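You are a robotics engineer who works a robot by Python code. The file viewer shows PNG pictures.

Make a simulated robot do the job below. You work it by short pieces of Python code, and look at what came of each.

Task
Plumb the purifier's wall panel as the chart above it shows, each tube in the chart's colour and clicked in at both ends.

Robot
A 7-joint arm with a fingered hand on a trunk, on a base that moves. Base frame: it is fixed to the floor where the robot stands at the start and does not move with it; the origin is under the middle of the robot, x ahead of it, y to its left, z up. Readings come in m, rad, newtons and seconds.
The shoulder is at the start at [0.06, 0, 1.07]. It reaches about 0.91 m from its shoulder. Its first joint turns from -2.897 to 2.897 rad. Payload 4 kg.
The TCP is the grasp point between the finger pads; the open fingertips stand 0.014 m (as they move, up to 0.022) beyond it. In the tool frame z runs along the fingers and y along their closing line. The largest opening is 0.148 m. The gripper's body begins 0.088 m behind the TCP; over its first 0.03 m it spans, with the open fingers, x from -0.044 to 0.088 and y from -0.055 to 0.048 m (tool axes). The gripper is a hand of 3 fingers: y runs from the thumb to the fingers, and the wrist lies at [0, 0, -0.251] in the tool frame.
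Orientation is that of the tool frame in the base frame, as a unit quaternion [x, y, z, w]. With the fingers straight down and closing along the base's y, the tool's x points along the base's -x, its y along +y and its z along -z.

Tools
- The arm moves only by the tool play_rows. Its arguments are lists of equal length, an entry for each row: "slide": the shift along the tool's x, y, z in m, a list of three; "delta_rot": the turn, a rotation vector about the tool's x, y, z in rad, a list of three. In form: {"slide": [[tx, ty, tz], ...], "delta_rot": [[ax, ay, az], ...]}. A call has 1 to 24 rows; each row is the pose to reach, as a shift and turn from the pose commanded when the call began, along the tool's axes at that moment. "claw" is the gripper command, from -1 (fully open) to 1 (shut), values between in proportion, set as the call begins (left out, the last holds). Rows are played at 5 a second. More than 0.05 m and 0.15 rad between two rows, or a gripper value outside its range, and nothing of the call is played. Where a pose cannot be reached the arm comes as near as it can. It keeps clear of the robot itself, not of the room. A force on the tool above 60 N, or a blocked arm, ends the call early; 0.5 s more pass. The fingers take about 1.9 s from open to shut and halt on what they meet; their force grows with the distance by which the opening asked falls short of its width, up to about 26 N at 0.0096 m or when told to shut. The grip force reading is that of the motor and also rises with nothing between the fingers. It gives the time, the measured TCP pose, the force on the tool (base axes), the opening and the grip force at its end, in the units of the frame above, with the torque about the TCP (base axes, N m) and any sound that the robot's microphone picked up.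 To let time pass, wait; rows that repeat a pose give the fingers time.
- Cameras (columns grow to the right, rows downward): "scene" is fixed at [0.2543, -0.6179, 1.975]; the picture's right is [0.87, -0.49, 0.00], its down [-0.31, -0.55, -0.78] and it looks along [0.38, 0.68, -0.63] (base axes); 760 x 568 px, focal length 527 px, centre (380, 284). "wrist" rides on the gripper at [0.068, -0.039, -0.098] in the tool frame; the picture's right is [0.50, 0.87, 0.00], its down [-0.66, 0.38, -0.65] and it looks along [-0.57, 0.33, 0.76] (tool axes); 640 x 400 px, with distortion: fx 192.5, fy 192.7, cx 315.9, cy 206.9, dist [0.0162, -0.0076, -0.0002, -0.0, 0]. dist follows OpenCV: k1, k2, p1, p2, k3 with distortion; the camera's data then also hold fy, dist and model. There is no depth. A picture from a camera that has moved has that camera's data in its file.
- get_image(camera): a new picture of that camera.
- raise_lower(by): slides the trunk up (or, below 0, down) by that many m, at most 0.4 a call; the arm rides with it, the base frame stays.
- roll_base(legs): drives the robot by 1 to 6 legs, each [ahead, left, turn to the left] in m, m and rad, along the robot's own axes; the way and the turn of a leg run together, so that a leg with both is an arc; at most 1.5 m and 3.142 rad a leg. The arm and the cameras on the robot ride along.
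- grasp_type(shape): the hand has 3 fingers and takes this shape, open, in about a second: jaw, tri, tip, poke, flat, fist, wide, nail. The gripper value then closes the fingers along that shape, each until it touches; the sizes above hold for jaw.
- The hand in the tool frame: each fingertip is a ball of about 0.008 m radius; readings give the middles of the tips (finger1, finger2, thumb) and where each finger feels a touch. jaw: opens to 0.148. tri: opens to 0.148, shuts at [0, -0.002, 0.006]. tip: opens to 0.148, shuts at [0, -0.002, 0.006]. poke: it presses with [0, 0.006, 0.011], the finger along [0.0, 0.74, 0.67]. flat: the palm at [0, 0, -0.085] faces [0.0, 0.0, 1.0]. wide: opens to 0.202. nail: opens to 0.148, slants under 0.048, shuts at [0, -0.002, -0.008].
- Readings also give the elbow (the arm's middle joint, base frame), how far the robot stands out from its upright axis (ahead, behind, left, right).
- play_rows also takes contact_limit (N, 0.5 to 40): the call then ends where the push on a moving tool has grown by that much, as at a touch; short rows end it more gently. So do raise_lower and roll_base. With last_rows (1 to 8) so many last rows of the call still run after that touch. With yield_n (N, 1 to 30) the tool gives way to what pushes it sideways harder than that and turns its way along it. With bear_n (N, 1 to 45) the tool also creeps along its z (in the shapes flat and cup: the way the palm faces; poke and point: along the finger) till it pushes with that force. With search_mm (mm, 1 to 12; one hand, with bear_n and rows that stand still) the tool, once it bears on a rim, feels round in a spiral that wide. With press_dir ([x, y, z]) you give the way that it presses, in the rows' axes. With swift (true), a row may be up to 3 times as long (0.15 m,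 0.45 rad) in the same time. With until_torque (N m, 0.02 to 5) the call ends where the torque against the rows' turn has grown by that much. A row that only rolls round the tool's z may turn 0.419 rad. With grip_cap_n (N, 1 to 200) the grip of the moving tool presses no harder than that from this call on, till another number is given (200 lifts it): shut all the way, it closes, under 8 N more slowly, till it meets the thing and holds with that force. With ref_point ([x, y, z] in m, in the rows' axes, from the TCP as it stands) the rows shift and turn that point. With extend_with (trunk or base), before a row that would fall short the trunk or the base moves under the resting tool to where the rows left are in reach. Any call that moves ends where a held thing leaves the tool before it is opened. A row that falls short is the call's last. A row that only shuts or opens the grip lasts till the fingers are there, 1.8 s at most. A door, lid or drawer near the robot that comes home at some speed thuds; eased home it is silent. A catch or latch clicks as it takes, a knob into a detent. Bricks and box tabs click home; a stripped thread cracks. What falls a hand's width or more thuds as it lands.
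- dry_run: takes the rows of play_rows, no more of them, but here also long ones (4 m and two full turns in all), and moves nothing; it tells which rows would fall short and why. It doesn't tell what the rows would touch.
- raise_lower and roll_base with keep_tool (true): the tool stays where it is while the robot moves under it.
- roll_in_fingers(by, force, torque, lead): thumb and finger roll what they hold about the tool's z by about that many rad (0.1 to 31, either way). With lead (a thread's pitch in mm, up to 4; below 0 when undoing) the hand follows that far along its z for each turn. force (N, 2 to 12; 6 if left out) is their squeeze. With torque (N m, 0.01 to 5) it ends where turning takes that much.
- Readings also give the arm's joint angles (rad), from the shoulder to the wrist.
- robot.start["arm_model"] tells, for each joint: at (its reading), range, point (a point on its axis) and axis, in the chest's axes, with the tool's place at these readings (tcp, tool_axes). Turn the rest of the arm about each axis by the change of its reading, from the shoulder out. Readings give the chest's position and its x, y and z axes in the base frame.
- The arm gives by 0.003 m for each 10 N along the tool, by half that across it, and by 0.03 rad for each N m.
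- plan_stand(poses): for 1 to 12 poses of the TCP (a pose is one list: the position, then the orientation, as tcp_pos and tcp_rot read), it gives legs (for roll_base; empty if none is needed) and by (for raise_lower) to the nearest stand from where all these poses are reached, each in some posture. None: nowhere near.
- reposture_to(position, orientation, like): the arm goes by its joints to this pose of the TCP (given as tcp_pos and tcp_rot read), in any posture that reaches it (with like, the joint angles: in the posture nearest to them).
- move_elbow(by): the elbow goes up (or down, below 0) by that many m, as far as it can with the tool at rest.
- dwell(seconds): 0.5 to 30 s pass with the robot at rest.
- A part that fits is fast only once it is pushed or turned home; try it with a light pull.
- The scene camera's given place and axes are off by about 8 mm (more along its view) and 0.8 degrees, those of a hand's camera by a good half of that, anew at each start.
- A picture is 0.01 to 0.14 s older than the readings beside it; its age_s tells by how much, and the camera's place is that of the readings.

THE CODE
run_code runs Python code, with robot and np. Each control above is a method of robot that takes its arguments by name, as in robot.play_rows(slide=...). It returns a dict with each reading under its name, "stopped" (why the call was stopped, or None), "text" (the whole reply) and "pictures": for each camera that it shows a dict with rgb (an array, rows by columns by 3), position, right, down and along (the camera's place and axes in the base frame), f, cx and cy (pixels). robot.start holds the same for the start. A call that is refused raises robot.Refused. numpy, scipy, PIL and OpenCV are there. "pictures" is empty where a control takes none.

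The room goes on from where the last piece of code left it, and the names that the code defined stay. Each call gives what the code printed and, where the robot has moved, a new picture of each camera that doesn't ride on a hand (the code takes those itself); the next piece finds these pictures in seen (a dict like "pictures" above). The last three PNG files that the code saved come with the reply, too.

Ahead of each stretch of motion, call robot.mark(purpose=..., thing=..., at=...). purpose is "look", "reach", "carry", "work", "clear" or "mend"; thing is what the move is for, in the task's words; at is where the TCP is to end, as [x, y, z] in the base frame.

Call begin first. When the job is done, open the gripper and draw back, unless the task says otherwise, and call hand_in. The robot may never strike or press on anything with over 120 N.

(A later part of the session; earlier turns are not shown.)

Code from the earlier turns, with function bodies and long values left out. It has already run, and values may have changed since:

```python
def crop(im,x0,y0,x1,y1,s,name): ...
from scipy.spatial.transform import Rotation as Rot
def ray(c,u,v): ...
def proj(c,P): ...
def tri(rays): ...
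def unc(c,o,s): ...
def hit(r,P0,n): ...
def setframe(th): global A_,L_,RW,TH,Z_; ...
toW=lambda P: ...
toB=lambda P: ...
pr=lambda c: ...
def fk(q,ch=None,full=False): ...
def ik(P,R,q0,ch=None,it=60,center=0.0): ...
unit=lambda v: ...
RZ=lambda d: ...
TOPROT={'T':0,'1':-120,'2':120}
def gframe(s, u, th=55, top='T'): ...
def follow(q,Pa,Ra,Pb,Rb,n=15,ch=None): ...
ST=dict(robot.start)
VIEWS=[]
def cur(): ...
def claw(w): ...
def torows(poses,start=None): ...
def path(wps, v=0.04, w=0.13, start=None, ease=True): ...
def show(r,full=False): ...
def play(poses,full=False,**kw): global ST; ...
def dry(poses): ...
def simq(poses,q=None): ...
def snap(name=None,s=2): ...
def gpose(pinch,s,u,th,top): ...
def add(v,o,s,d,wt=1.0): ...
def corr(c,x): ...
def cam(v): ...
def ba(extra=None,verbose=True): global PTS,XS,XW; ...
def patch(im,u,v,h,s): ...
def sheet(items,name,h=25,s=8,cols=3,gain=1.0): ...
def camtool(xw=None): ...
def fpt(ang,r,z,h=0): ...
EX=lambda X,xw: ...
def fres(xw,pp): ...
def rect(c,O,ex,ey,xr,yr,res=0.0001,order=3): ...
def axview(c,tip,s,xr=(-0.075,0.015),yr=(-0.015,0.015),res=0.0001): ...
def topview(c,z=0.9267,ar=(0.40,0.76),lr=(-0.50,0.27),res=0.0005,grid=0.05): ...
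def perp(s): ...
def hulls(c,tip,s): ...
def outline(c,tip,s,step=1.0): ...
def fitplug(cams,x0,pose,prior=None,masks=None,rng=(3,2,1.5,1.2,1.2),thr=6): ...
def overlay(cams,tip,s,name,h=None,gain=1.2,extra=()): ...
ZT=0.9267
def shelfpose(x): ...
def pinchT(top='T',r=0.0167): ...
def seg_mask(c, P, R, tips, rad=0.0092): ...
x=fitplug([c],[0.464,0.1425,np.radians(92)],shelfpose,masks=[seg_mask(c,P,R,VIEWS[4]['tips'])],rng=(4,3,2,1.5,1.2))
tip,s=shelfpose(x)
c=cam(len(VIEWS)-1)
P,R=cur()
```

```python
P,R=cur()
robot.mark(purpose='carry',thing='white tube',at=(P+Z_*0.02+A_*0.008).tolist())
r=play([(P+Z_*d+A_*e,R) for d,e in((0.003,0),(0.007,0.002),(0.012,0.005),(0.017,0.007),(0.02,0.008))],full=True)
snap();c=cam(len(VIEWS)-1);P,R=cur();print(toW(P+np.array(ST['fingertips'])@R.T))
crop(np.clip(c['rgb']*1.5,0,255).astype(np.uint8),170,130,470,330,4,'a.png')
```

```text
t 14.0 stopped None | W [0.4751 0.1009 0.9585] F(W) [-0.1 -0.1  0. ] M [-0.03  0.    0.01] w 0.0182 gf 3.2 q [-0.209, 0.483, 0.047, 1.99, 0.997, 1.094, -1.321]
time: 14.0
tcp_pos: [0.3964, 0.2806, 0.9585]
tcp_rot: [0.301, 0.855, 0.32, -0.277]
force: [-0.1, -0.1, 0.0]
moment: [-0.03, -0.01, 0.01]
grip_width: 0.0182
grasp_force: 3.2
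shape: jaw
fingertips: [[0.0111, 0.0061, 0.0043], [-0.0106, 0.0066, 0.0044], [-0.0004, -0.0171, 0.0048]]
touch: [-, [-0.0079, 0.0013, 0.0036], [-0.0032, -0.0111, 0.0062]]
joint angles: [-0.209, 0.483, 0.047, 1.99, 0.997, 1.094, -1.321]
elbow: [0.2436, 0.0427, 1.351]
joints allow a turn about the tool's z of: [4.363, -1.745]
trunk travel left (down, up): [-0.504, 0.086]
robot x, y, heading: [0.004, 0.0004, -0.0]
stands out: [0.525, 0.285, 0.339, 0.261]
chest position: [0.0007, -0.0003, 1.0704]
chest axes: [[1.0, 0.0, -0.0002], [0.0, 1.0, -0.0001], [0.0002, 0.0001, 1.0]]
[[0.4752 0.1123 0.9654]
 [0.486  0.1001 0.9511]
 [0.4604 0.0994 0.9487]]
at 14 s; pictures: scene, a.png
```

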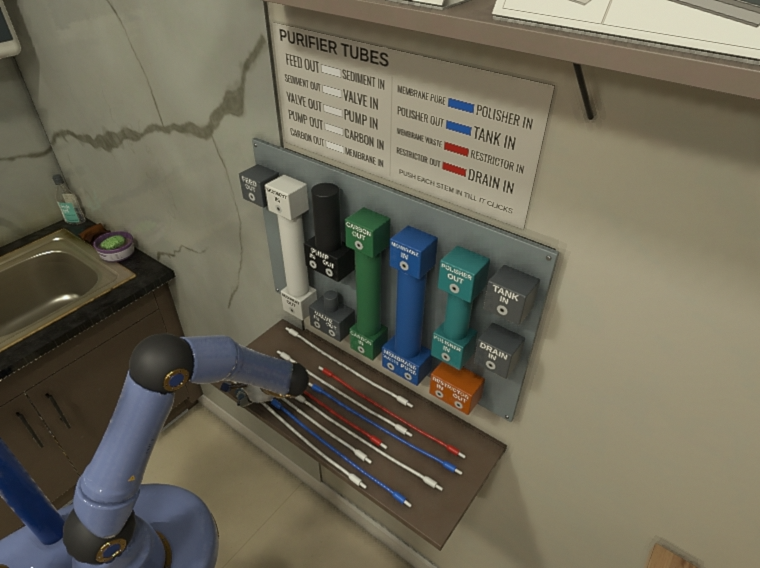

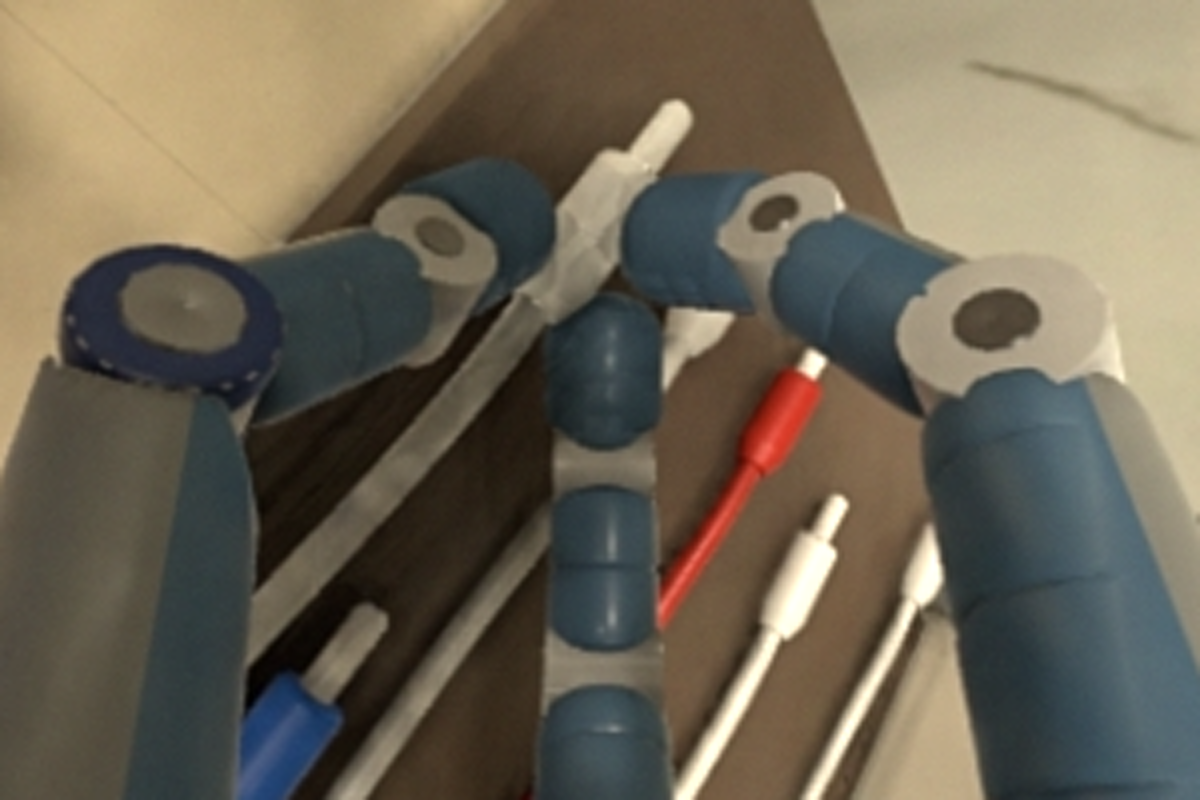

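```python
def touches(r):
    t=r.get('touch');return t
print(repr(r.get('touch')))
def toolview(i=-1):
    d=camtool();d['rgb']=VIEWS[i]['rgb'];return d
def inhand(top,i=-1,th0=50,d0=0.040,free=0.001,name='b.png',pc=None,x0=None):
    c=toolview(i);T=np.array(VIEWS[i]['tips']);lo={'T':(0,1),'1':(1,2),'2':(2,0)}[top]
    m=(T[lo[0]]+T[lo[1]])/2 if pc is None else np.array(pc);Q=RZ(TOPROT[top]).T
    def pose(x): # x: side, height, tip ahead of the pinch, theta, yaw
        t=x[3];s=Q@np.array([0,-np.cos(t),np.sin(t)]);u=Q@np.array([0,-np.sin(t),-np.cos(t)]);w=Q@np.array([1.,0,0])
        s2=np.cos(x[4])*s+np.sin(x[4])*w
        return m+x[0]*w+x[1]*u+x[2]*s2,s2
    pl=T[lo[0]]-T[lo[1]]
    pri=lambda x:np.array([x[0]/0.0005,x[1]/0.002,(pose(x)[1]@unit(pl))/0.03])
    x=fitplug([c],[0,0,d0,np.radians(th0),0] if x0 is None else x0,pose,pri,[seg_mask(c,np.zeros(3),np.eye(3),T,0.0088)],rng=(6,5,4,3,2,1.5,1.2))
    tip,s=pose(x);print('side,height,ahead',x[:3],'theta,yaw',np.degrees(x[3:]),'tip',tip,'s',s)
    overlay([c],tip,s,name,h=60,gain=1.5);return tip,s,x
tipT,sT,xh=inhand('1')
T=np.array(ST['fingertips']);print([np.linalg.norm(np.cross(t-tipT,sT)) for t in T],[(t-tipT)@sT for t in T])
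```

```text
[None, [-0.0079, 0.0013, 0.0036], [-0.0032, -0.0111, 0.0062]]
fit n [92] rms 0.38 sd [0.0005 0.0008 0.0004 0.0174 0.0112]
side,height,ahead [-0.0006 -0.001   0.0414] theta,yaw [46.8988 -2.883 ] tip [0.0197 0.0062 0.0355] s [0.6161 0.2977 0.7292]
[np.float64(0.016067085601263607), np.float64(0.013588835019823413), np.float64(0.012277600635415137)] [np.float64(-0.02804118394048604), np.float64(-0.04118976371022811), np.float64(-0.041667809936702965)]
at 14 s; pictures: b.png
```

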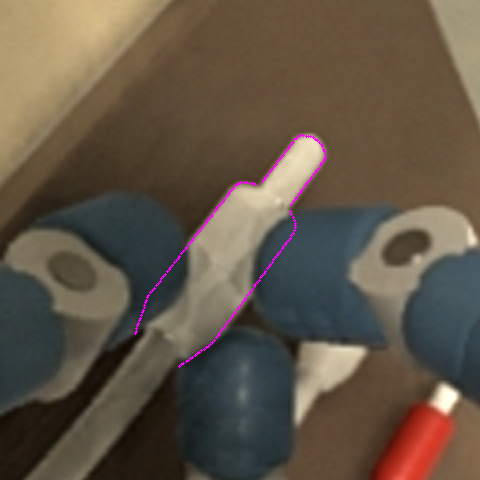

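```python
P,R=cur()
r=play([(P+(Z_+A_*0.6)*d,R) for d in(0.001,0.002,0.003,0.004,0.005,0.006)],claw=claw(0.010),grip_cap_n=12,full=True)
snap();tipT,sT,xh=inhand('1',x0=xh)
T=np.array(ST['fingertips']);print([np.linalg.norm(np.cross(t-tipT,sT)) for t in T],[(t-tipT)@sT for t in T])
```

```text
t 15.6 stopped None | W [0.4768 0.1018 0.9642] F(W) [ 0.4 -0.4  0.4] M [-0.01  0.01 -0.05] w 0.0142 gf 8.0 q [-0.209, 0.478, 0.047, 1.972, 0.988, 1.108, -1.3]
time: 15.6
tcp_pos: [0.3977, 0.2821, 0.9642]
tcp_rot: [0.302, 0.854, 0.32, -0.277]
force: [0.5, -0.2, 0.4]
moment: [-0.01, 0.01, -0.05]
grip_width: 0.0142
grasp_force: 8.0
shape: jaw
fingertips: [[0.0048, 0.0027, 0.0017], [-0.0067, 0.0068, 0.003], [-0.0002, -0.0138, 0.0046]]
touch: [-, [-0.0051, 0.0022, 0.0059], [-0.0028, -0.0098, 0.0067]]
joint angles: [-0.209, 0.478, 0.047, 1.972, 0.988, 1.108, -1.3]
elbow: [0.2425, 0.0418, 1.3533]
joints allow a turn about the tool's z of: [4.363, -1.745]
trunk travel left (down, up): [-0.504, 0.086]
robot x, y, heading: [0.004, 0.0004, -0.0]
stands out: [0.528, 0.285, 0.339, 0.261]
chest position: [0.0006, -0.0003, 1.0704]
chest axes: [[1.0, 0.0, -0.0001], [0.0, 1.0, -0.0001], [0.0001, 0.0001, 1.0]]
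fit n [79] rms 0.24 sd [0.0004 0.0006 0.0004 0.0134 0.0085]
side,height,ahead [ 0.0002 -0.0047  0.0417] theta,yaw [48.7044 -5.3319] tip [0.0191 0.0053 0.038 ] s [0.6155 0.2481 0.7481]
[np.float64(0.013827440148574966), np.float64(0.012499876431507037), np.float64(0.011037926762023344)] [np.float64(-0.0365942028471513), np.float64(-0.04168309851795319), np.float64(-0.04159554867771119)]
at 16 s; pictures: scene, b.png
```

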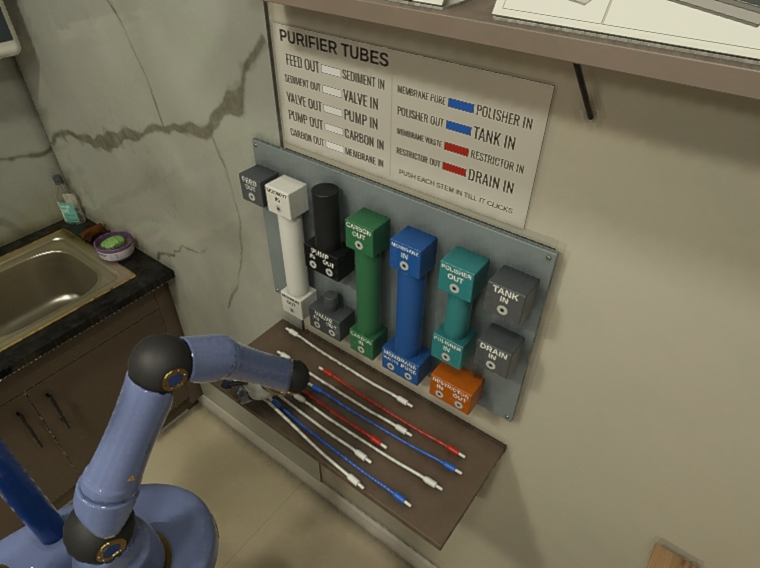

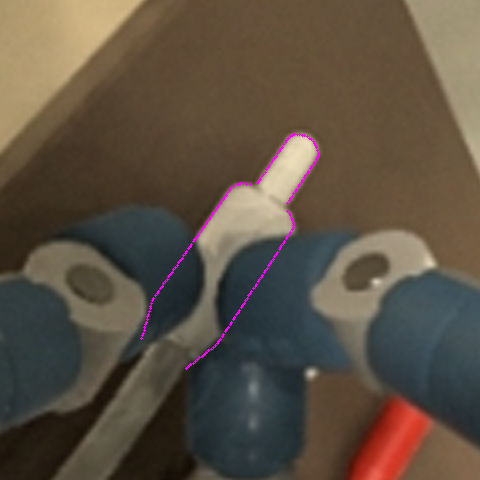

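```python
P,R=cur()
r=play([(P+(Z_+A_*0.4)*d,R) for d in np.linspace(0.003,0.03,10)],full=True)
snap();tipT,sT,xh=inhand('1',x0=xh)
T=np.array(ST['fingertips']);print([np.linalg.norm(np.cross(t-tipT,sT)) for t in T],[(t-tipT)@sT for t in T])
```

```text
t 18.0 stopped None | W [0.4884 0.1027 0.9941] F(W) [ 0.1  0.9 -0.6] M [-0.01 -0.02 -0.02] w 0.0126 gf 3.0 q [-0.216, 0.445, 0.045, 1.908, 0.955, 1.159, -1.21]
time: 18.0
tcp_pos: [0.408, 0.2875, 0.9941]
tcp_rot: [0.302, 0.855, 0.319, -0.276]
force: [-0.3, 0.9, -0.6]
moment: [0.0, -0.02, -0.02]
grip_width: 0.0126
grasp_force: 3.0
shape: jaw
fingertips: [[0.0085, 0.0044, 0.0037], [-0.0077, 0.0068, 0.004], [0.0006, -0.0151, 0.0059]]
touch: [-, [-0.0078, 0.0018, 0.0078], [-0.0048, -0.0105, 0.009]]
joint angles: [-0.216, 0.445, 0.045, 1.908, 0.955, 1.159, -1.21]
elbow: [0.2356, 0.0395, 1.356]
joints allow a turn about the tool's z of: [4.363, -1.92]
trunk travel left (down, up): [-0.504, 0.086]
robot x, y, heading: [0.004, 0.0004, -0.0]
stands out: [0.538, 0.285, 0.339, 0.261]
chest position: [0.0005, -0.0003, 1.0704]
chest axes: [[1.0, 0.0, 0.0], [0.0, 1.0, -0.0001], [0.0, 0.0001, 1.0]]
fit n [36] rms 0.54 sd [0.0005 0.0006 0.0006 0.0156 0.016 ]
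side,height,ahead [0.0001 0.0031 0.0354] theta,yaw [68.5803 -0.163 ] tip [0.0101 0.0037 0.0368] s [0.3177 0.1801 0.9309]
[np.float64(0.011168664065586248), np.float64(0.011499828476996689), np.float64(0.012744388863720608)] [np.float64(-0.031220834962106103), np.float64(-0.03565582816728507), np.float64(-0.035195179891756426)]
at 18 s; pictures: scene, b.png
```

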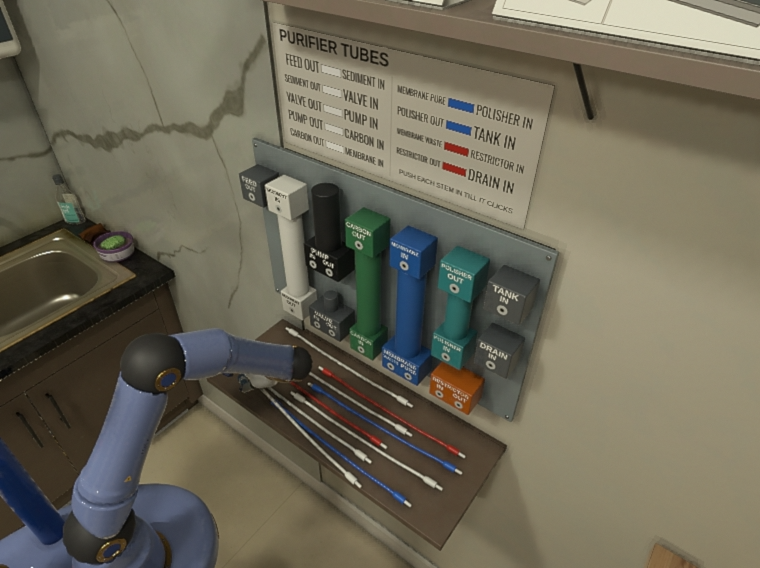

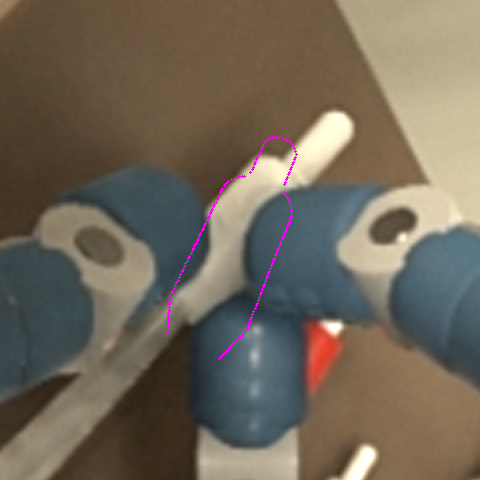

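```python
tipT,sT,xh=inhand('1',x0=[0,-0.004,0.042,np.radians(33),0])
T=np.array(ST['fingertips']);print([np.linalg.norm(np.cross(t-tipT,sT)) for t in T],[(t-tipT)@sT for t in T])
crop(np.clip(VIEWS[-1]['rgb']*1.4,0,255).astype(np.uint8),0,0,640,400,2,'a.png')
crop(seen['scene']['rgb'],200,310,520,560,4,'c.png')
```

```text
fit n [61] rms 0.38 sd [0.0005 0.0009 0.0005 0.034  0.0179]
side,height,ahead [-0.0002 -0.0032  0.0447] theta,yaw [32.3846 -6.0346] tip [0.0299 0.0095 0.0315] s [0.7798 0.3289 0.5326]
[np.float64(0.0125088708881389), np.float64(0.012869510754915658), np.float64(0.011471986189775438)] [np.float64(-0.03317128921606342), np.float64(-0.04485576319305728), np.float64(-0.044572890981924164)]
at 18 s; pictures: b.png, a.png, c.png
```

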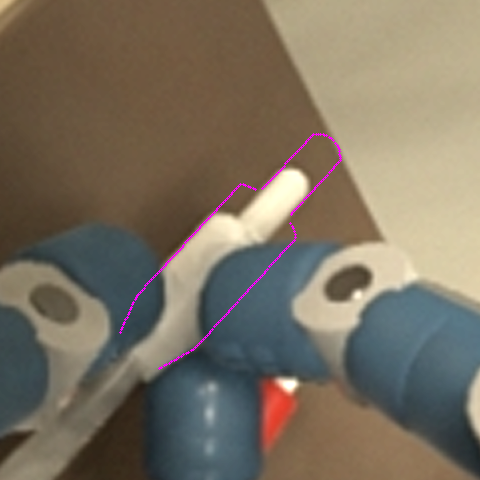

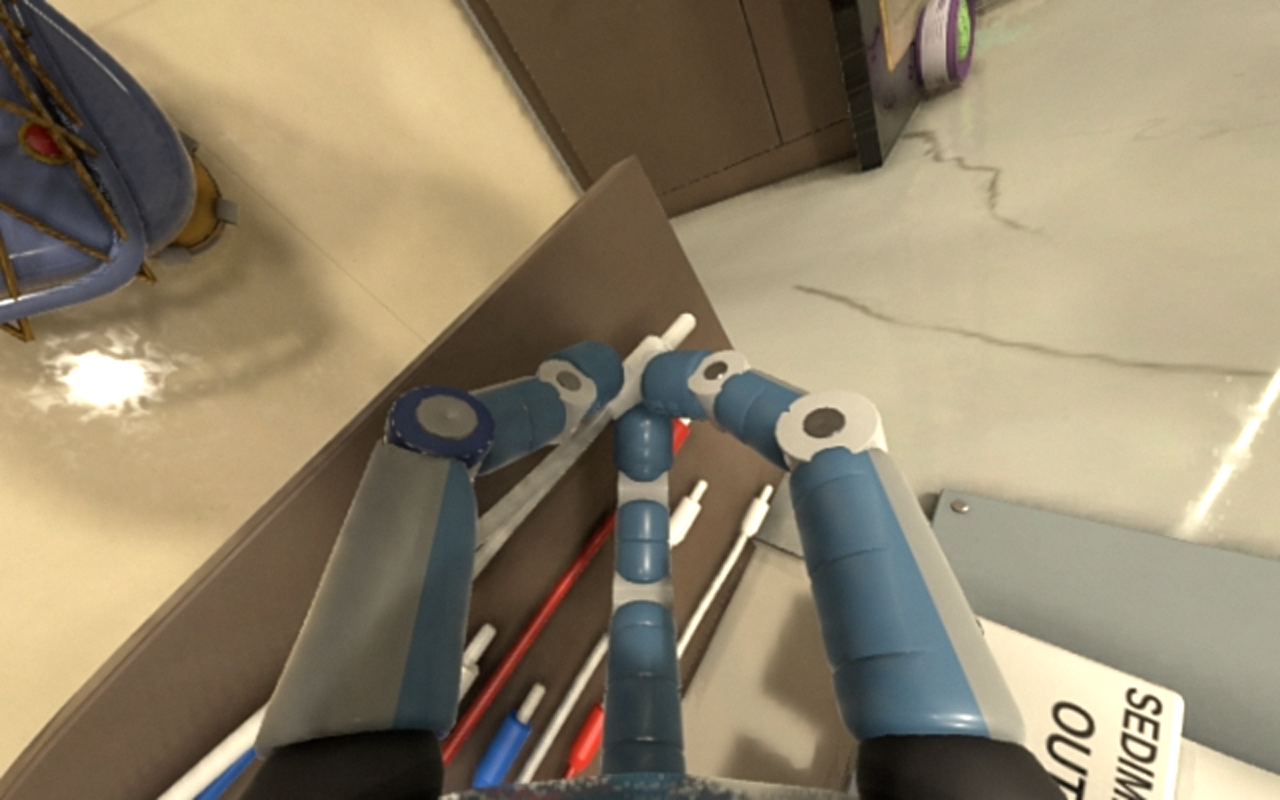

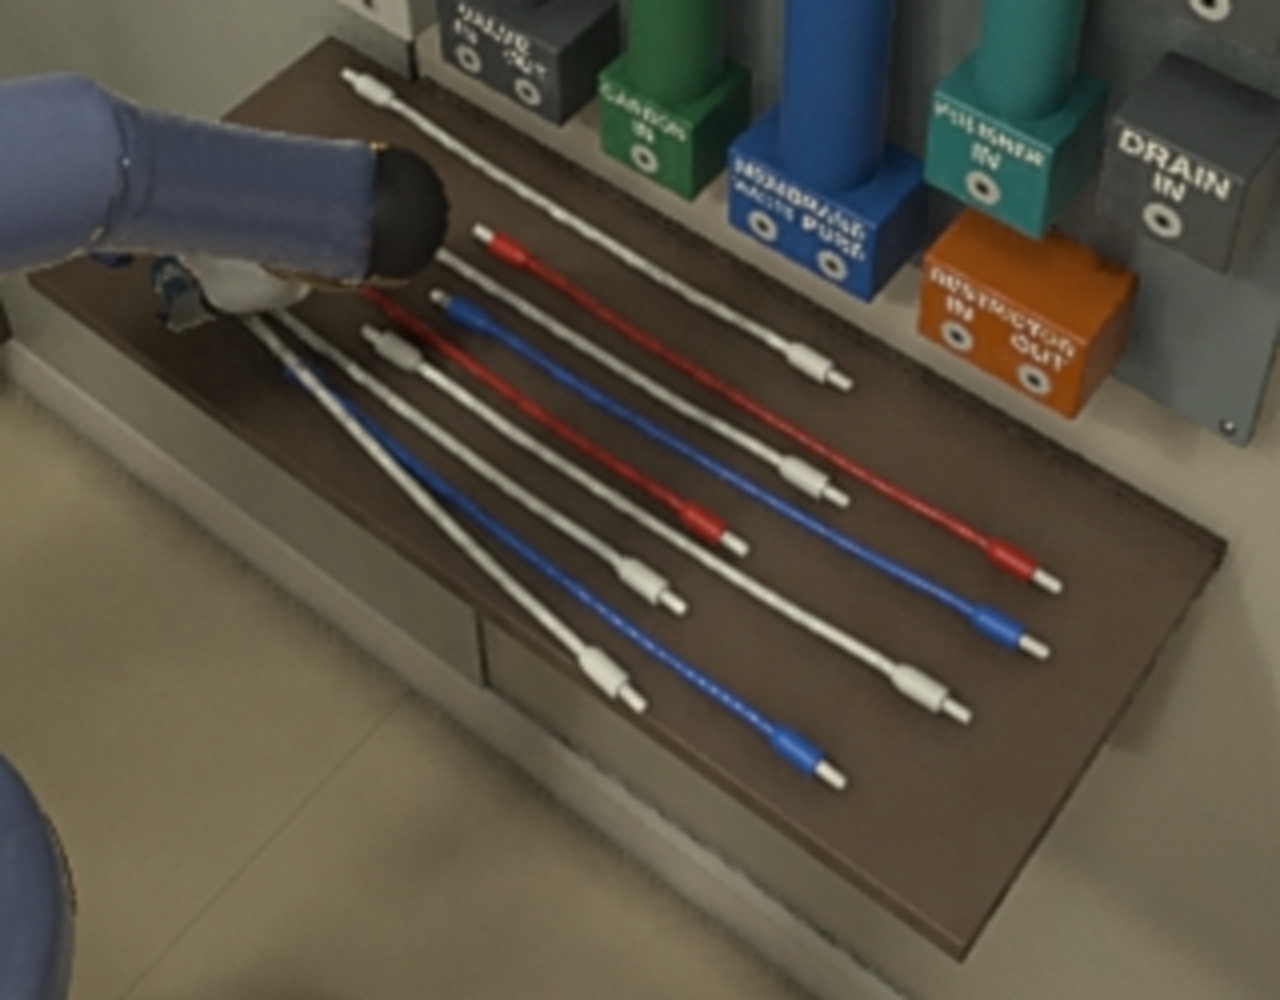

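```python
tipT,sT,xh=inhand('1',x0=[0,-0.003,0.038,np.radians(33),-0.1])
P,R=cur();print('stem dir',toW(R@sT),'tip',toW(P+R@tipT))
cS=cam('S')
for nm,px in[('counter corner',(174,272)),('counter',(120,310))]:
    print(nm,[toW(hit(ray(cS,*px),Z_*z,Z_)) for z in(0.85,0.92)])
print('far tip',toW(hit(ray(cS,*unc((643,707),(200,310),4)),Z_*ZT,Z_)))
for v,px in[(2,(646,220)),(3,(722,175))]:print('front left corner',toW(hit(ray(cam(v),*unc(px,(0,0),2)),Z_*0.9205,Z_)))
print(tri([ray(cam(2),*unc((870,200),(0,0),2)),ray(cam(1),*unc((1070,322),(0,0),2)),ray(cS,174,281)]))
```

```text
fit n [75] rms 0.31 sd [0.0007 0.0012 0.0004 0.0256 0.0149]
side,height,ahead [ 0.0011 -0.0064  0.0408] theta,yaw [38.1157 -1.2979] tip [0.0207 0.0101 0.0352] s [0.6925 0.3737 0.6171]
stem dir [0.014  0.9788 0.2042] tip [0.4883 0.1444 0.989 ]
counter corner [array([0.7223, 0.7611, 0.85  ]), array([0.6771, 0.6719, 0.92  ])]
counter [array([0.4966, 0.7335, 0.85  ]), array([0.4654, 0.646 , 0.92  ])]
far tip [ 0.4485 -0.2876  0.9267]
front left corner [0.4519 0.2275 0.9205]
front left corner [0.4511 0.2279 0.9205]
(array([0.3533, 0.9198, 0.8606]), [np.float64(0.0023061830457482635), np.float64(0.0017262403904581903), np.float64(0.00353834582382519)])
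at 18 s; pictures: b.png
```

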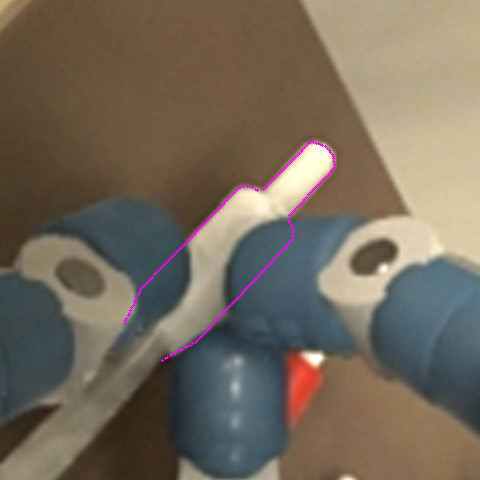

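```python
P,R=cur()
E=P+toB([-0.006,0.160,-0.054])
robot.mark(purpose='mend',thing='white tube',at=E.tolist())
r=play(path([(P+toB([-0.002,0.04,-0.040]),R),(P+toB([-0.005,0.12,-0.047]),R),(E,R)],v=0.025),full=True)
snap('a.png');tipT,sT,xh=inhand('1',x0=[0,-0.006,0.041,np.radians(48),0])
P,R=cur();print('stem dir',toW(R@sT),'tip',toW(P+R@tipT))
```

```text
t 20.4 stopped None | W [0.4847 0.2612 0.9382] F(W) [-0.5 -0.3  0.1] M [ 0.04 -0.01 -0.02] w 0.0111 gf 3.2 q [-0.469, 0.562, 0.192, 1.937, 1.178, 0.813, -1.197]
time: 20.4
tcp_pos: [0.3419, 0.4316, 0.9382]
tcp_rot: [0.302, 0.855, 0.319, -0.276]
force: [-0.3, -0.5, 0.1]
moment: [0.04, 0.01, -0.02]
grip_width: 0.0111
grasp_force: 3.2
shape: jaw
fingertips: [[0.0084, 0.0051, 0.0043], [-0.0067, 0.0069, 0.0043], [-0.0001, -0.0145, 0.0058]]
touch: [-, [-0.0062, 0.002, 0.0066], [-0.0037, -0.0094, 0.0067]]
joint angles: [-0.469, 0.562, 0.192, 1.937, 1.178, 0.813, -1.197]
elbow: [0.2475, 0.1033, 1.3362]
joints allow a turn about the tool's z of: [4.189, -3.665]
trunk travel left (down, up): [-0.504, 0.086]
robot x, y, heading: [0.004, 0.0004, -0.0]
stands out: [0.47, 0.285, 0.456, 0.261]
chest position: [0.0005, -0.0002, 1.0704]
chest axes: [[1.0, 0.0, 0.0], [0.0, 1.0, -0.0002], [0.0, 0.0002, 1.0]]
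fit n [76] rms 0.37 sd [0.0006 0.001  0.0006 0.0199 0.0122]
side,height,ahead [ 0.0005 -0.0046  0.0409] theta,yaw [47.9348 -3.8851] tip [0.0185 0.0062 0.0384] s [0.6128 0.2755 0.7407]
stem dir [-0.0311  0.9989  0.0344] tip [0.4824 0.303  0.9281]
at 20 s; pictures: scene, a.png, b.png
```

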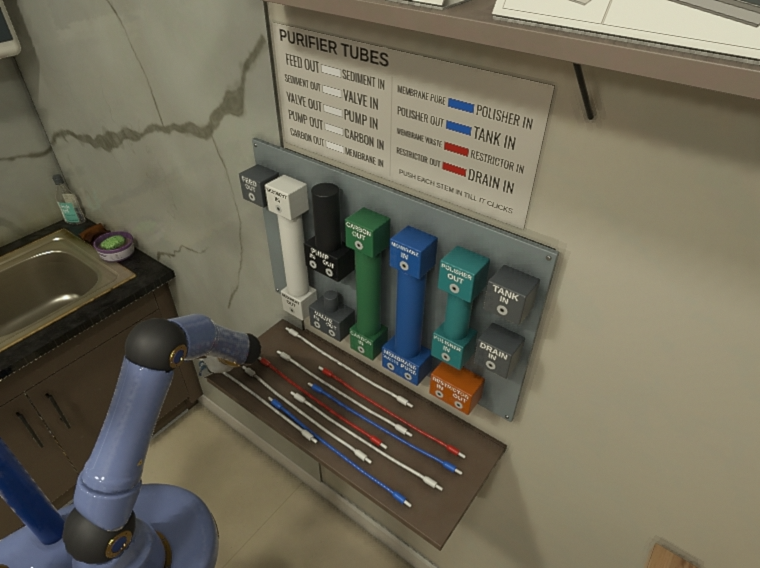

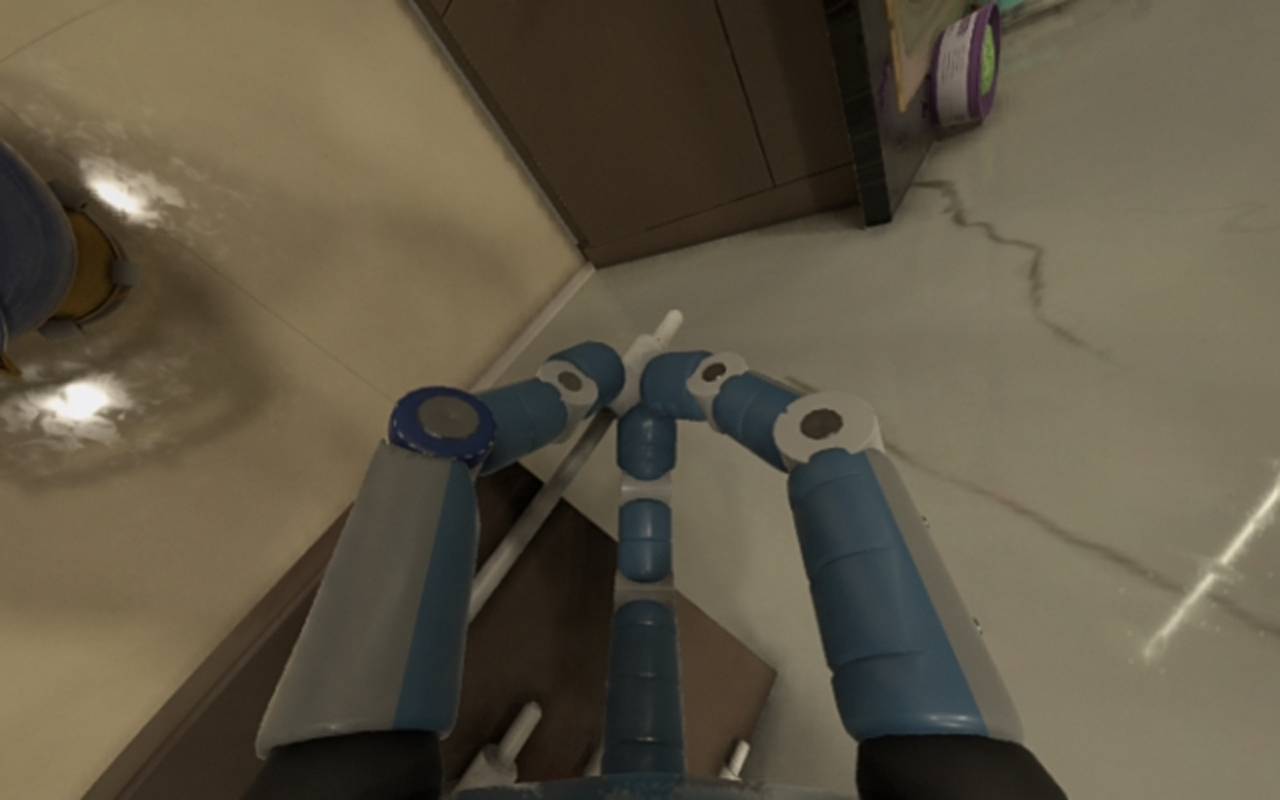

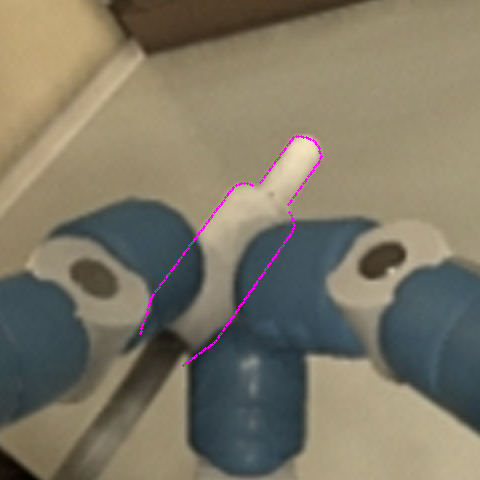

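```python
P,R=cur()
r=play(path([(P+toB([0,0.03,-0.002]),R)],v=0.015))
P,R=cur()
r=play([(P,R)]*4,claw=claw(0.032),full=True)
snap('a.png');c=cam(len(VIEWS)-1)
def freepose(x):
    return toB(x[:3]),toB([np.cos(x[3])*np.cos(x[4]),np.sin(x[3])*np.cos(x[4]),np.sin(x[4])])
```

```text
t 21.4 stopped None | W [0.4849 0.2918 0.9386] F(W) [ 0.8 -0.2  0.5] M [-0.02 -0.    0.04] w 0.0116 gf 2.4 q [-0.518, 0.585, 0.216, 1.904, 1.194, 0.766, -1.161]
    touch : [None, [-0.008, 0.0012, 0.0062], [-0.0045, -0.0088, 0.0068]]
    joints allow a turn about the tool's z of : [4.189, -3.665]
t 23.2 stopped None | W [0.4851 0.2914 0.9387] F(W) [-0.2  0.7  0.1] M [ 0.03  0.02 -0.01] w 0.0319 gf 0.0 q [-0.517, 0.585, 0.216, 1.906, 1.196, 0.766, -1.162]
time: 23.2
tcp_pos: [0.3303, 0.4595, 0.9387]
tcp_rot: [0.302, 0.855, 0.319, -0.276]
force: [-0.5, 0.6, 0.1]
mean force: [0.08, 0.16, 0.05]
moment: [0.02, 0.03, -0.01]
grip_width: 0.0319
grasp_force: 0.0
shape: jaw
fingertips: [[0.021, 0.01, 0.0057], [-0.0195, 0.0122, 0.0058], [-0.0002, -0.0242, 0.0061]]
joint angles: [-0.517, 0.585, 0.216, 1.906, 1.196, 0.766, -1.162]
elbow: [0.2428, 0.1103, 1.3296]
joints allow a turn about the tool's z of: [4.189, -3.665]
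trunk travel left (down, up): [-0.504, 0.086]
robot x, y, heading: [0.004, 0.0004, -0.0]
stands out: [0.458, 0.285, 0.492, 0.261]
chest position: [0.0006, -0.0002, 1.0704]
chest axes: [[1.0, 0.0, -0.0001], [0.0, 1.0, -0.0002], [0.0001, 0.0002, 1.0]]
at 23 s; pictures: scene, a.png
```

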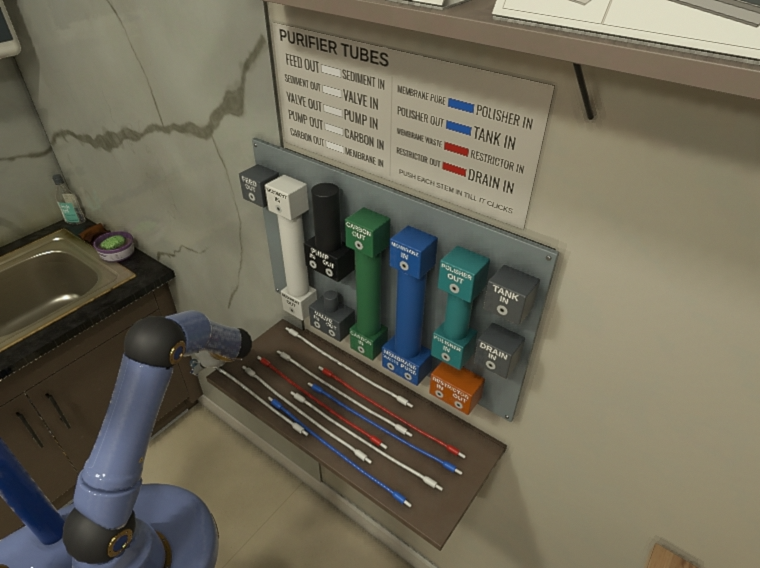

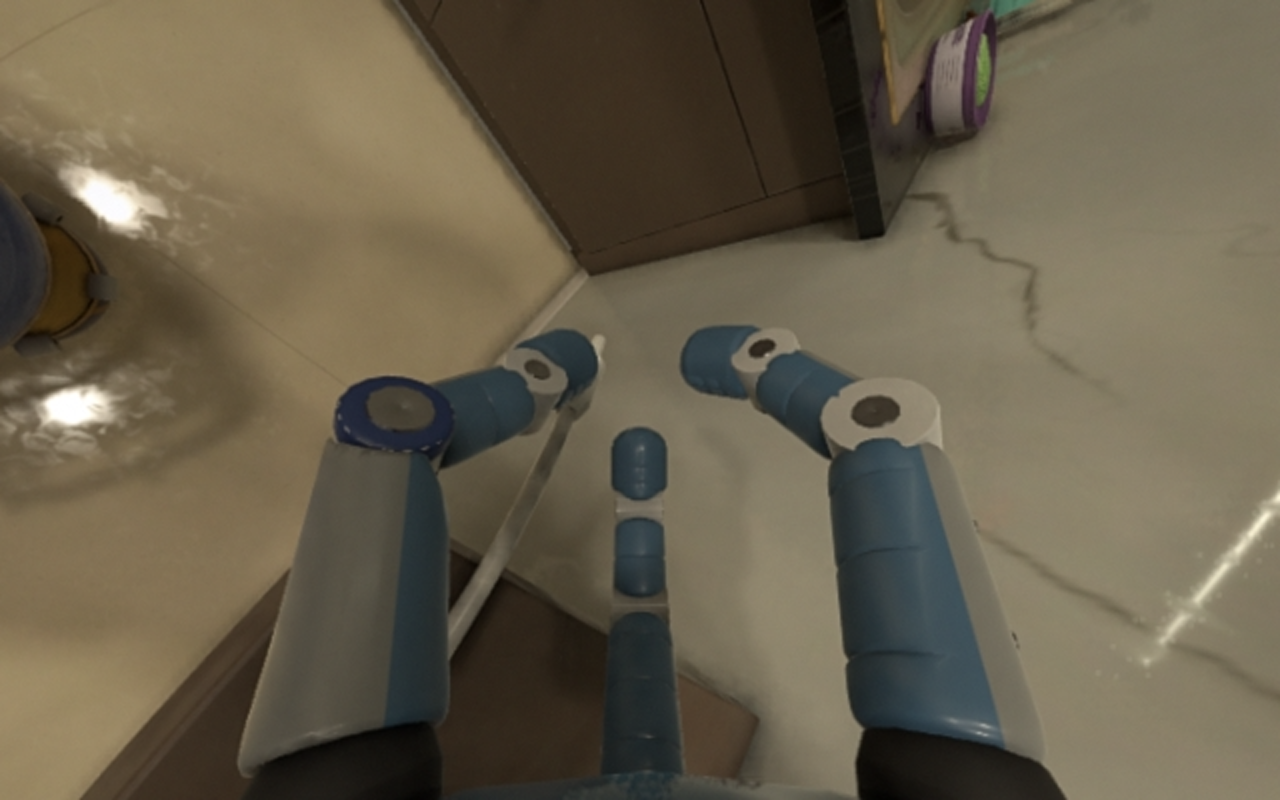

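```python
c=cam(len(VIEWS)-1);P,R=cur()
crop(np.clip(c['rgb']*1.5,0,255).astype(np.uint8),210,150,350,340,6,'a.png')
for px in[(599,341),(575,410),(540,480),(497,557),(455,635)]:
    print(px,toW(hit(ray(c,*unc(px,(0,0),2)),A_*0.484,A_)))
cS=dict(cam('S'),rgb=seen['scene']['rgb'])
crop(cS['rgb'],170,330,330,450,7,'b.png')
```

```text
(599, 341) [0.484  0.3234 0.8894]
(575, 410) [0.484  0.2872 0.9092]
(540, 480) [0.484  0.2593 0.9188]
(497, 557) [0.484  0.2346 0.9251]
(455, 635) [0.484  0.2149 0.9309]
at 23 s; pictures: a.png, b.png
```

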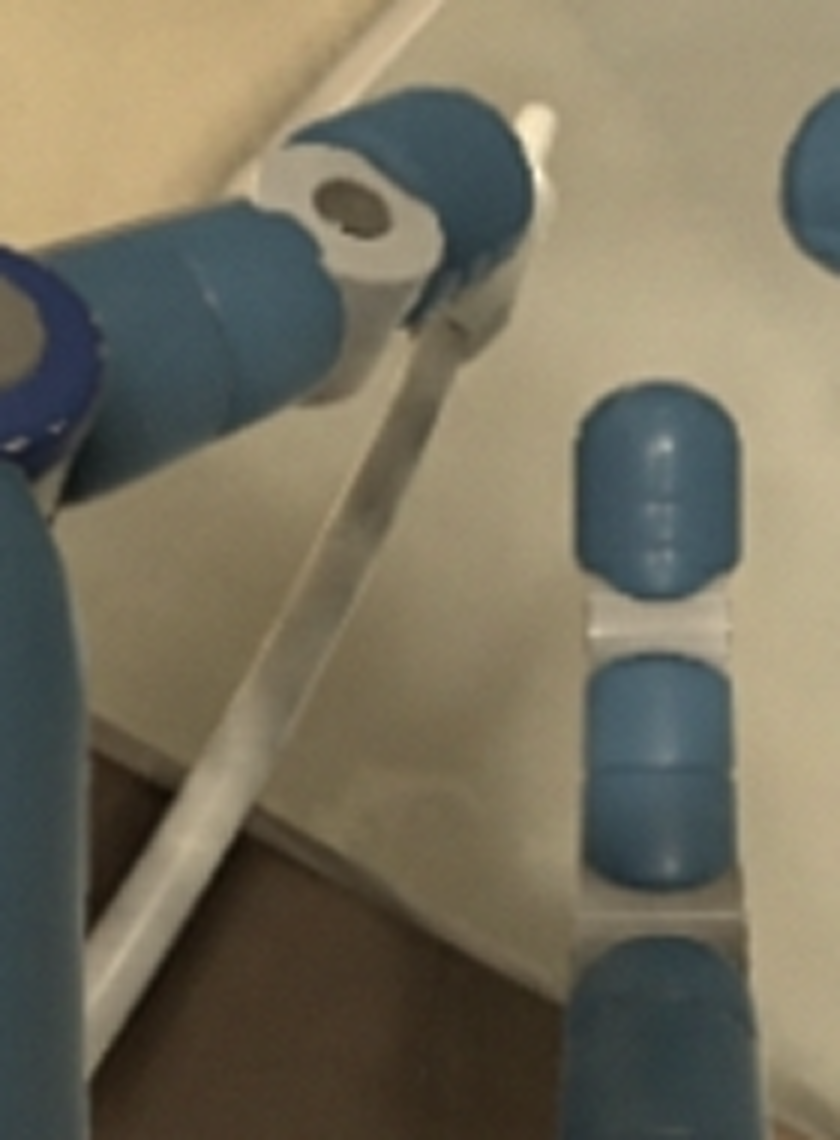

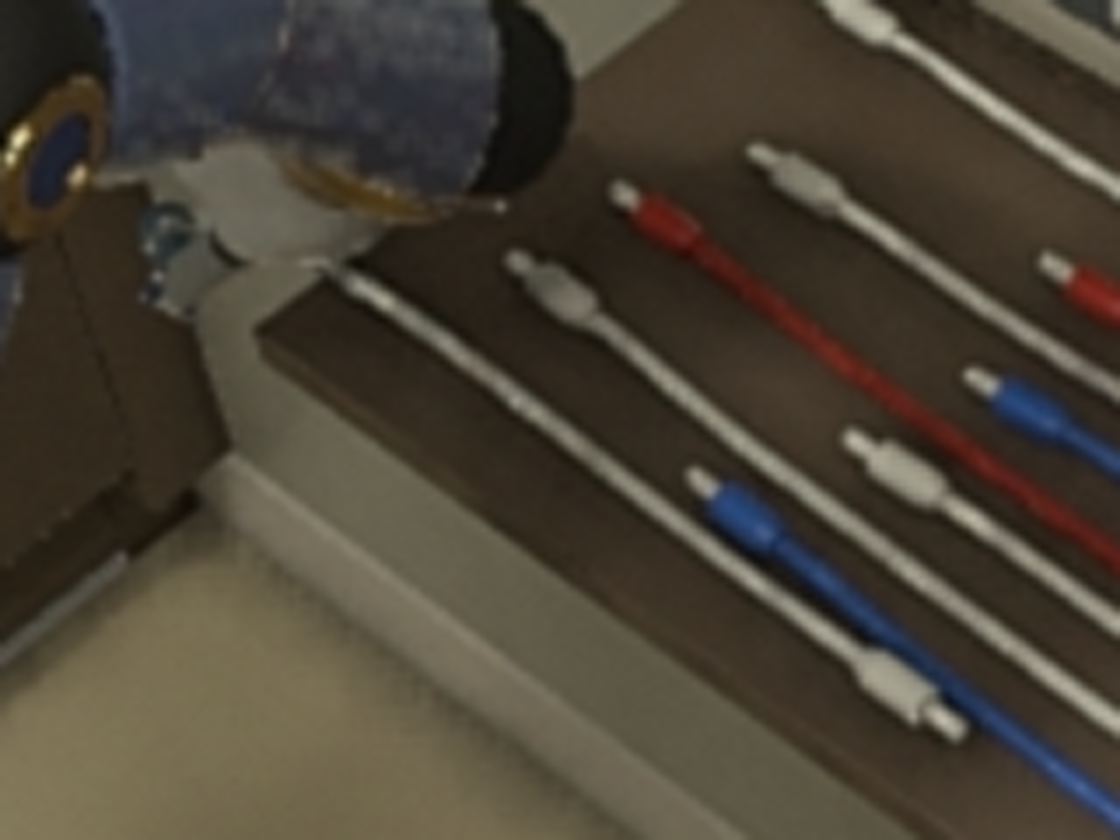

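```python
def tpose(tip,s,u,th,top,xc=0.035):
    R=gframe(s,u,th,top);return np.array(tip)-xc*unit(s)-R@np.array([0,0,0.006]),R
tip,s=freepose([0.486,0.327,0.885,np.radians(91),np.radians(-29)])
G=tpose(tip,s,Z_,62,'1')
robot.mark(purpose='reach',thing='white tube',at=G[0].tolist())
r=play(path([G],v=0.012,w=0.08))
snap('a.png');c=cam(len(VIEWS)-1);overlay([c],tip,s,'b.png',h=60,gain=1.3)
```

```text
t 24.6 stopped None | W [0.4858 0.2958 0.9076] F(W) [0.9 0.1 0.6] M [ 0.03  0.01 -0.02] w 0.0319 gf 0.1 q [-0.763, 0.599, 0.054, 1.787, 0.834, 0.702, -0.78]
    joints allow a turn about the tool's z of : [4.014, -3.665]
at 25 s; pictures: scene, a.png, b.png
```

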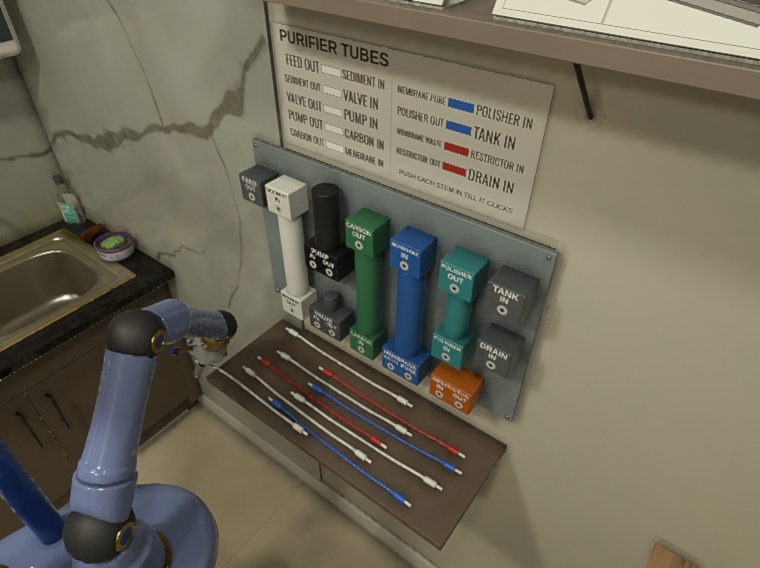

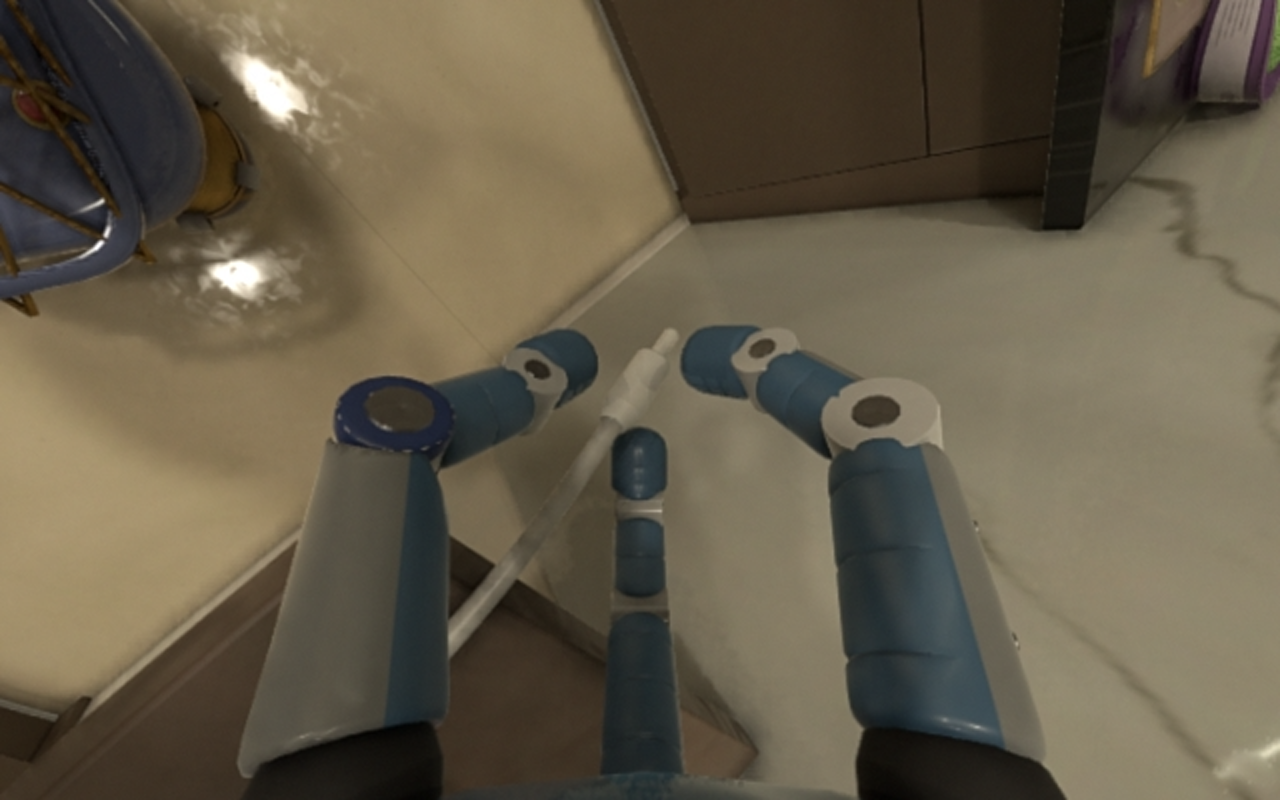

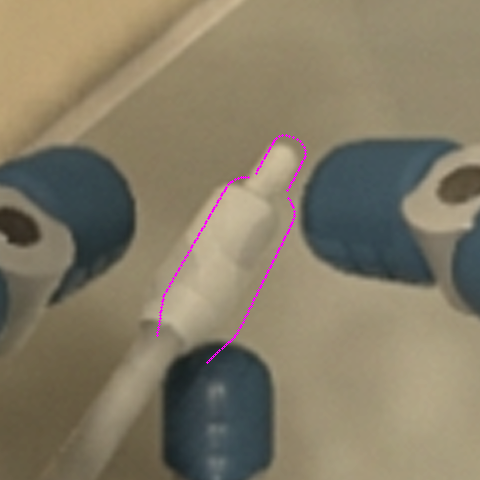

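```python
def vm(i,rad=0.0092):
    i=i%len(VIEWS);v=VIEWS[i];return seg_mask(cam(i),v['P'],v['R'],v['tips'],rad)
def vc(i): return cam(i%len(VIEWS))
x0=np.array([0.486,0.326,0.886,np.radians(91),np.radians(-27)])
x=fitplug([vc(-2),vc(-1)],x0,freepose,lambda x:(x-x0)/[0.003,0.004,0.004,0.05,0.1],[vm(-2),vm(-1)],rng=(4,3,2,1.5,1.2),thr=4)
print(x[:3],np.degrees(x[3:]));tip,s=freepose(x)
overlay([vc(-2),vc(-1)],tip,s,'b.png',h=40,gain=1.3)
G=tpose(tip,s,Z_,62,'1');print(toW(G[0]-cur()[0]),np.degrees(Rot.from_matrix(G[1]@cur()[1].T).magnitude()))
```

```text
fit n [40, 101] rms 0.31 sd [0.0003 0.0003 0.0006 0.0086 0.0097]
[0.4875 0.3254 0.8831] [ 84.0671 -30.7005]
[-0.0017 -0.0034 -0.0015] 6.911013993708544
at 25 s; pictures: b.png
```

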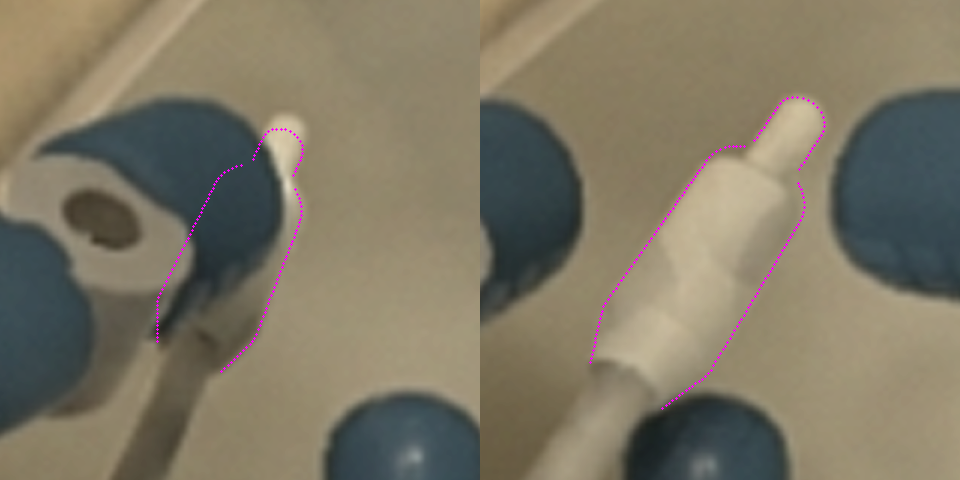

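```python
P,R=cur();E=P+toB([-0.001,-0.0025,-0.0015])
r=play([(P+(E-P)*f,R) for f in(0.5,1,1,1,1,1)],claw=1.0,grip_cap_n=14,full=True)
snap('a.png');T=np.array(ST['fingertips'])
tipT,sT,xh=inhand('1',th0=65,d0=0.035,pc=T.mean(0))
print([np.linalg.norm(np.cross(t-tipT,sT)) for t in T],[(t-tipT)@sT for t in T])
```

```text
t 26.3 stopped None | W [0.4843 0.2914 0.9057] F(W) [-0.2 -0.1  0.6] M [ 0.02 -0.02 -0.01] w 0.0122 gf 13.9 q [-0.756, 0.595, 0.058, 1.799, 0.838, 0.696, -0.792]
time: 26.3
tcp_pos: [0.3295, 0.4592, 0.9057]
tcp_rot: [0.295, 0.912, 0.213, -0.188]
force: [-0.1, -0.2, 0.6]
mean force: [-0.02, -0.04, -0.12]
moment: [0.03, -0.01, -0.01]
grip_width: 0.0122
grasp_force: 13.9
shape: jaw
fingertips: [[0.0091, 0.0053, 0.0044], [-0.0119, 0.0086, 0.0047], [0.0, -0.0127, 0.0051]]
touch: [[0.0048, 0.0026, 0.0079], [-0.009, 0.0035, 0.0052], [-0.0017, -0.0068, 0.0045]]
joint angles: [-0.756, 0.595, 0.058, 1.799, 0.838, 0.696, -0.792]
elbow: [0.2208, 0.1537, 1.3267]
joints allow a turn about the tool's z of: [4.014, -3.665]
trunk travel left (down, up): [-0.504, 0.086]
robot x, y, heading: [0.004, 0.0004, -0.0]
stands out: [0.432, 0.285, 0.49, 0.261]
chest position: [0.0006, -0.0002, 1.0704]
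chest axes: [[1.0, 0.0, -0.0001], [0.0, 1.0, -0.0002], [0.0001, 0.0002, 1.0]]
fit n [64] rms 0.36 sd [0.0004 0.0005 0.0005 0.0095 0.0082]
side,height,ahead [-0.     -0.0011  0.037 ] theta,yaw [68.1104  1.9828] tip [0.0095 0.0079 0.0395] s [0.3054 0.2163 0.9273]
[np.float64(0.011643589580661523), np.float64(0.013228819879478895), np.float64(0.01250162459063497)] [np.float64(-0.03320735554957217), np.float64(-0.0386284184990107), np.float64(-0.03922986448467879)]
at 26 s; pictures: scene, a.png, b.png
```

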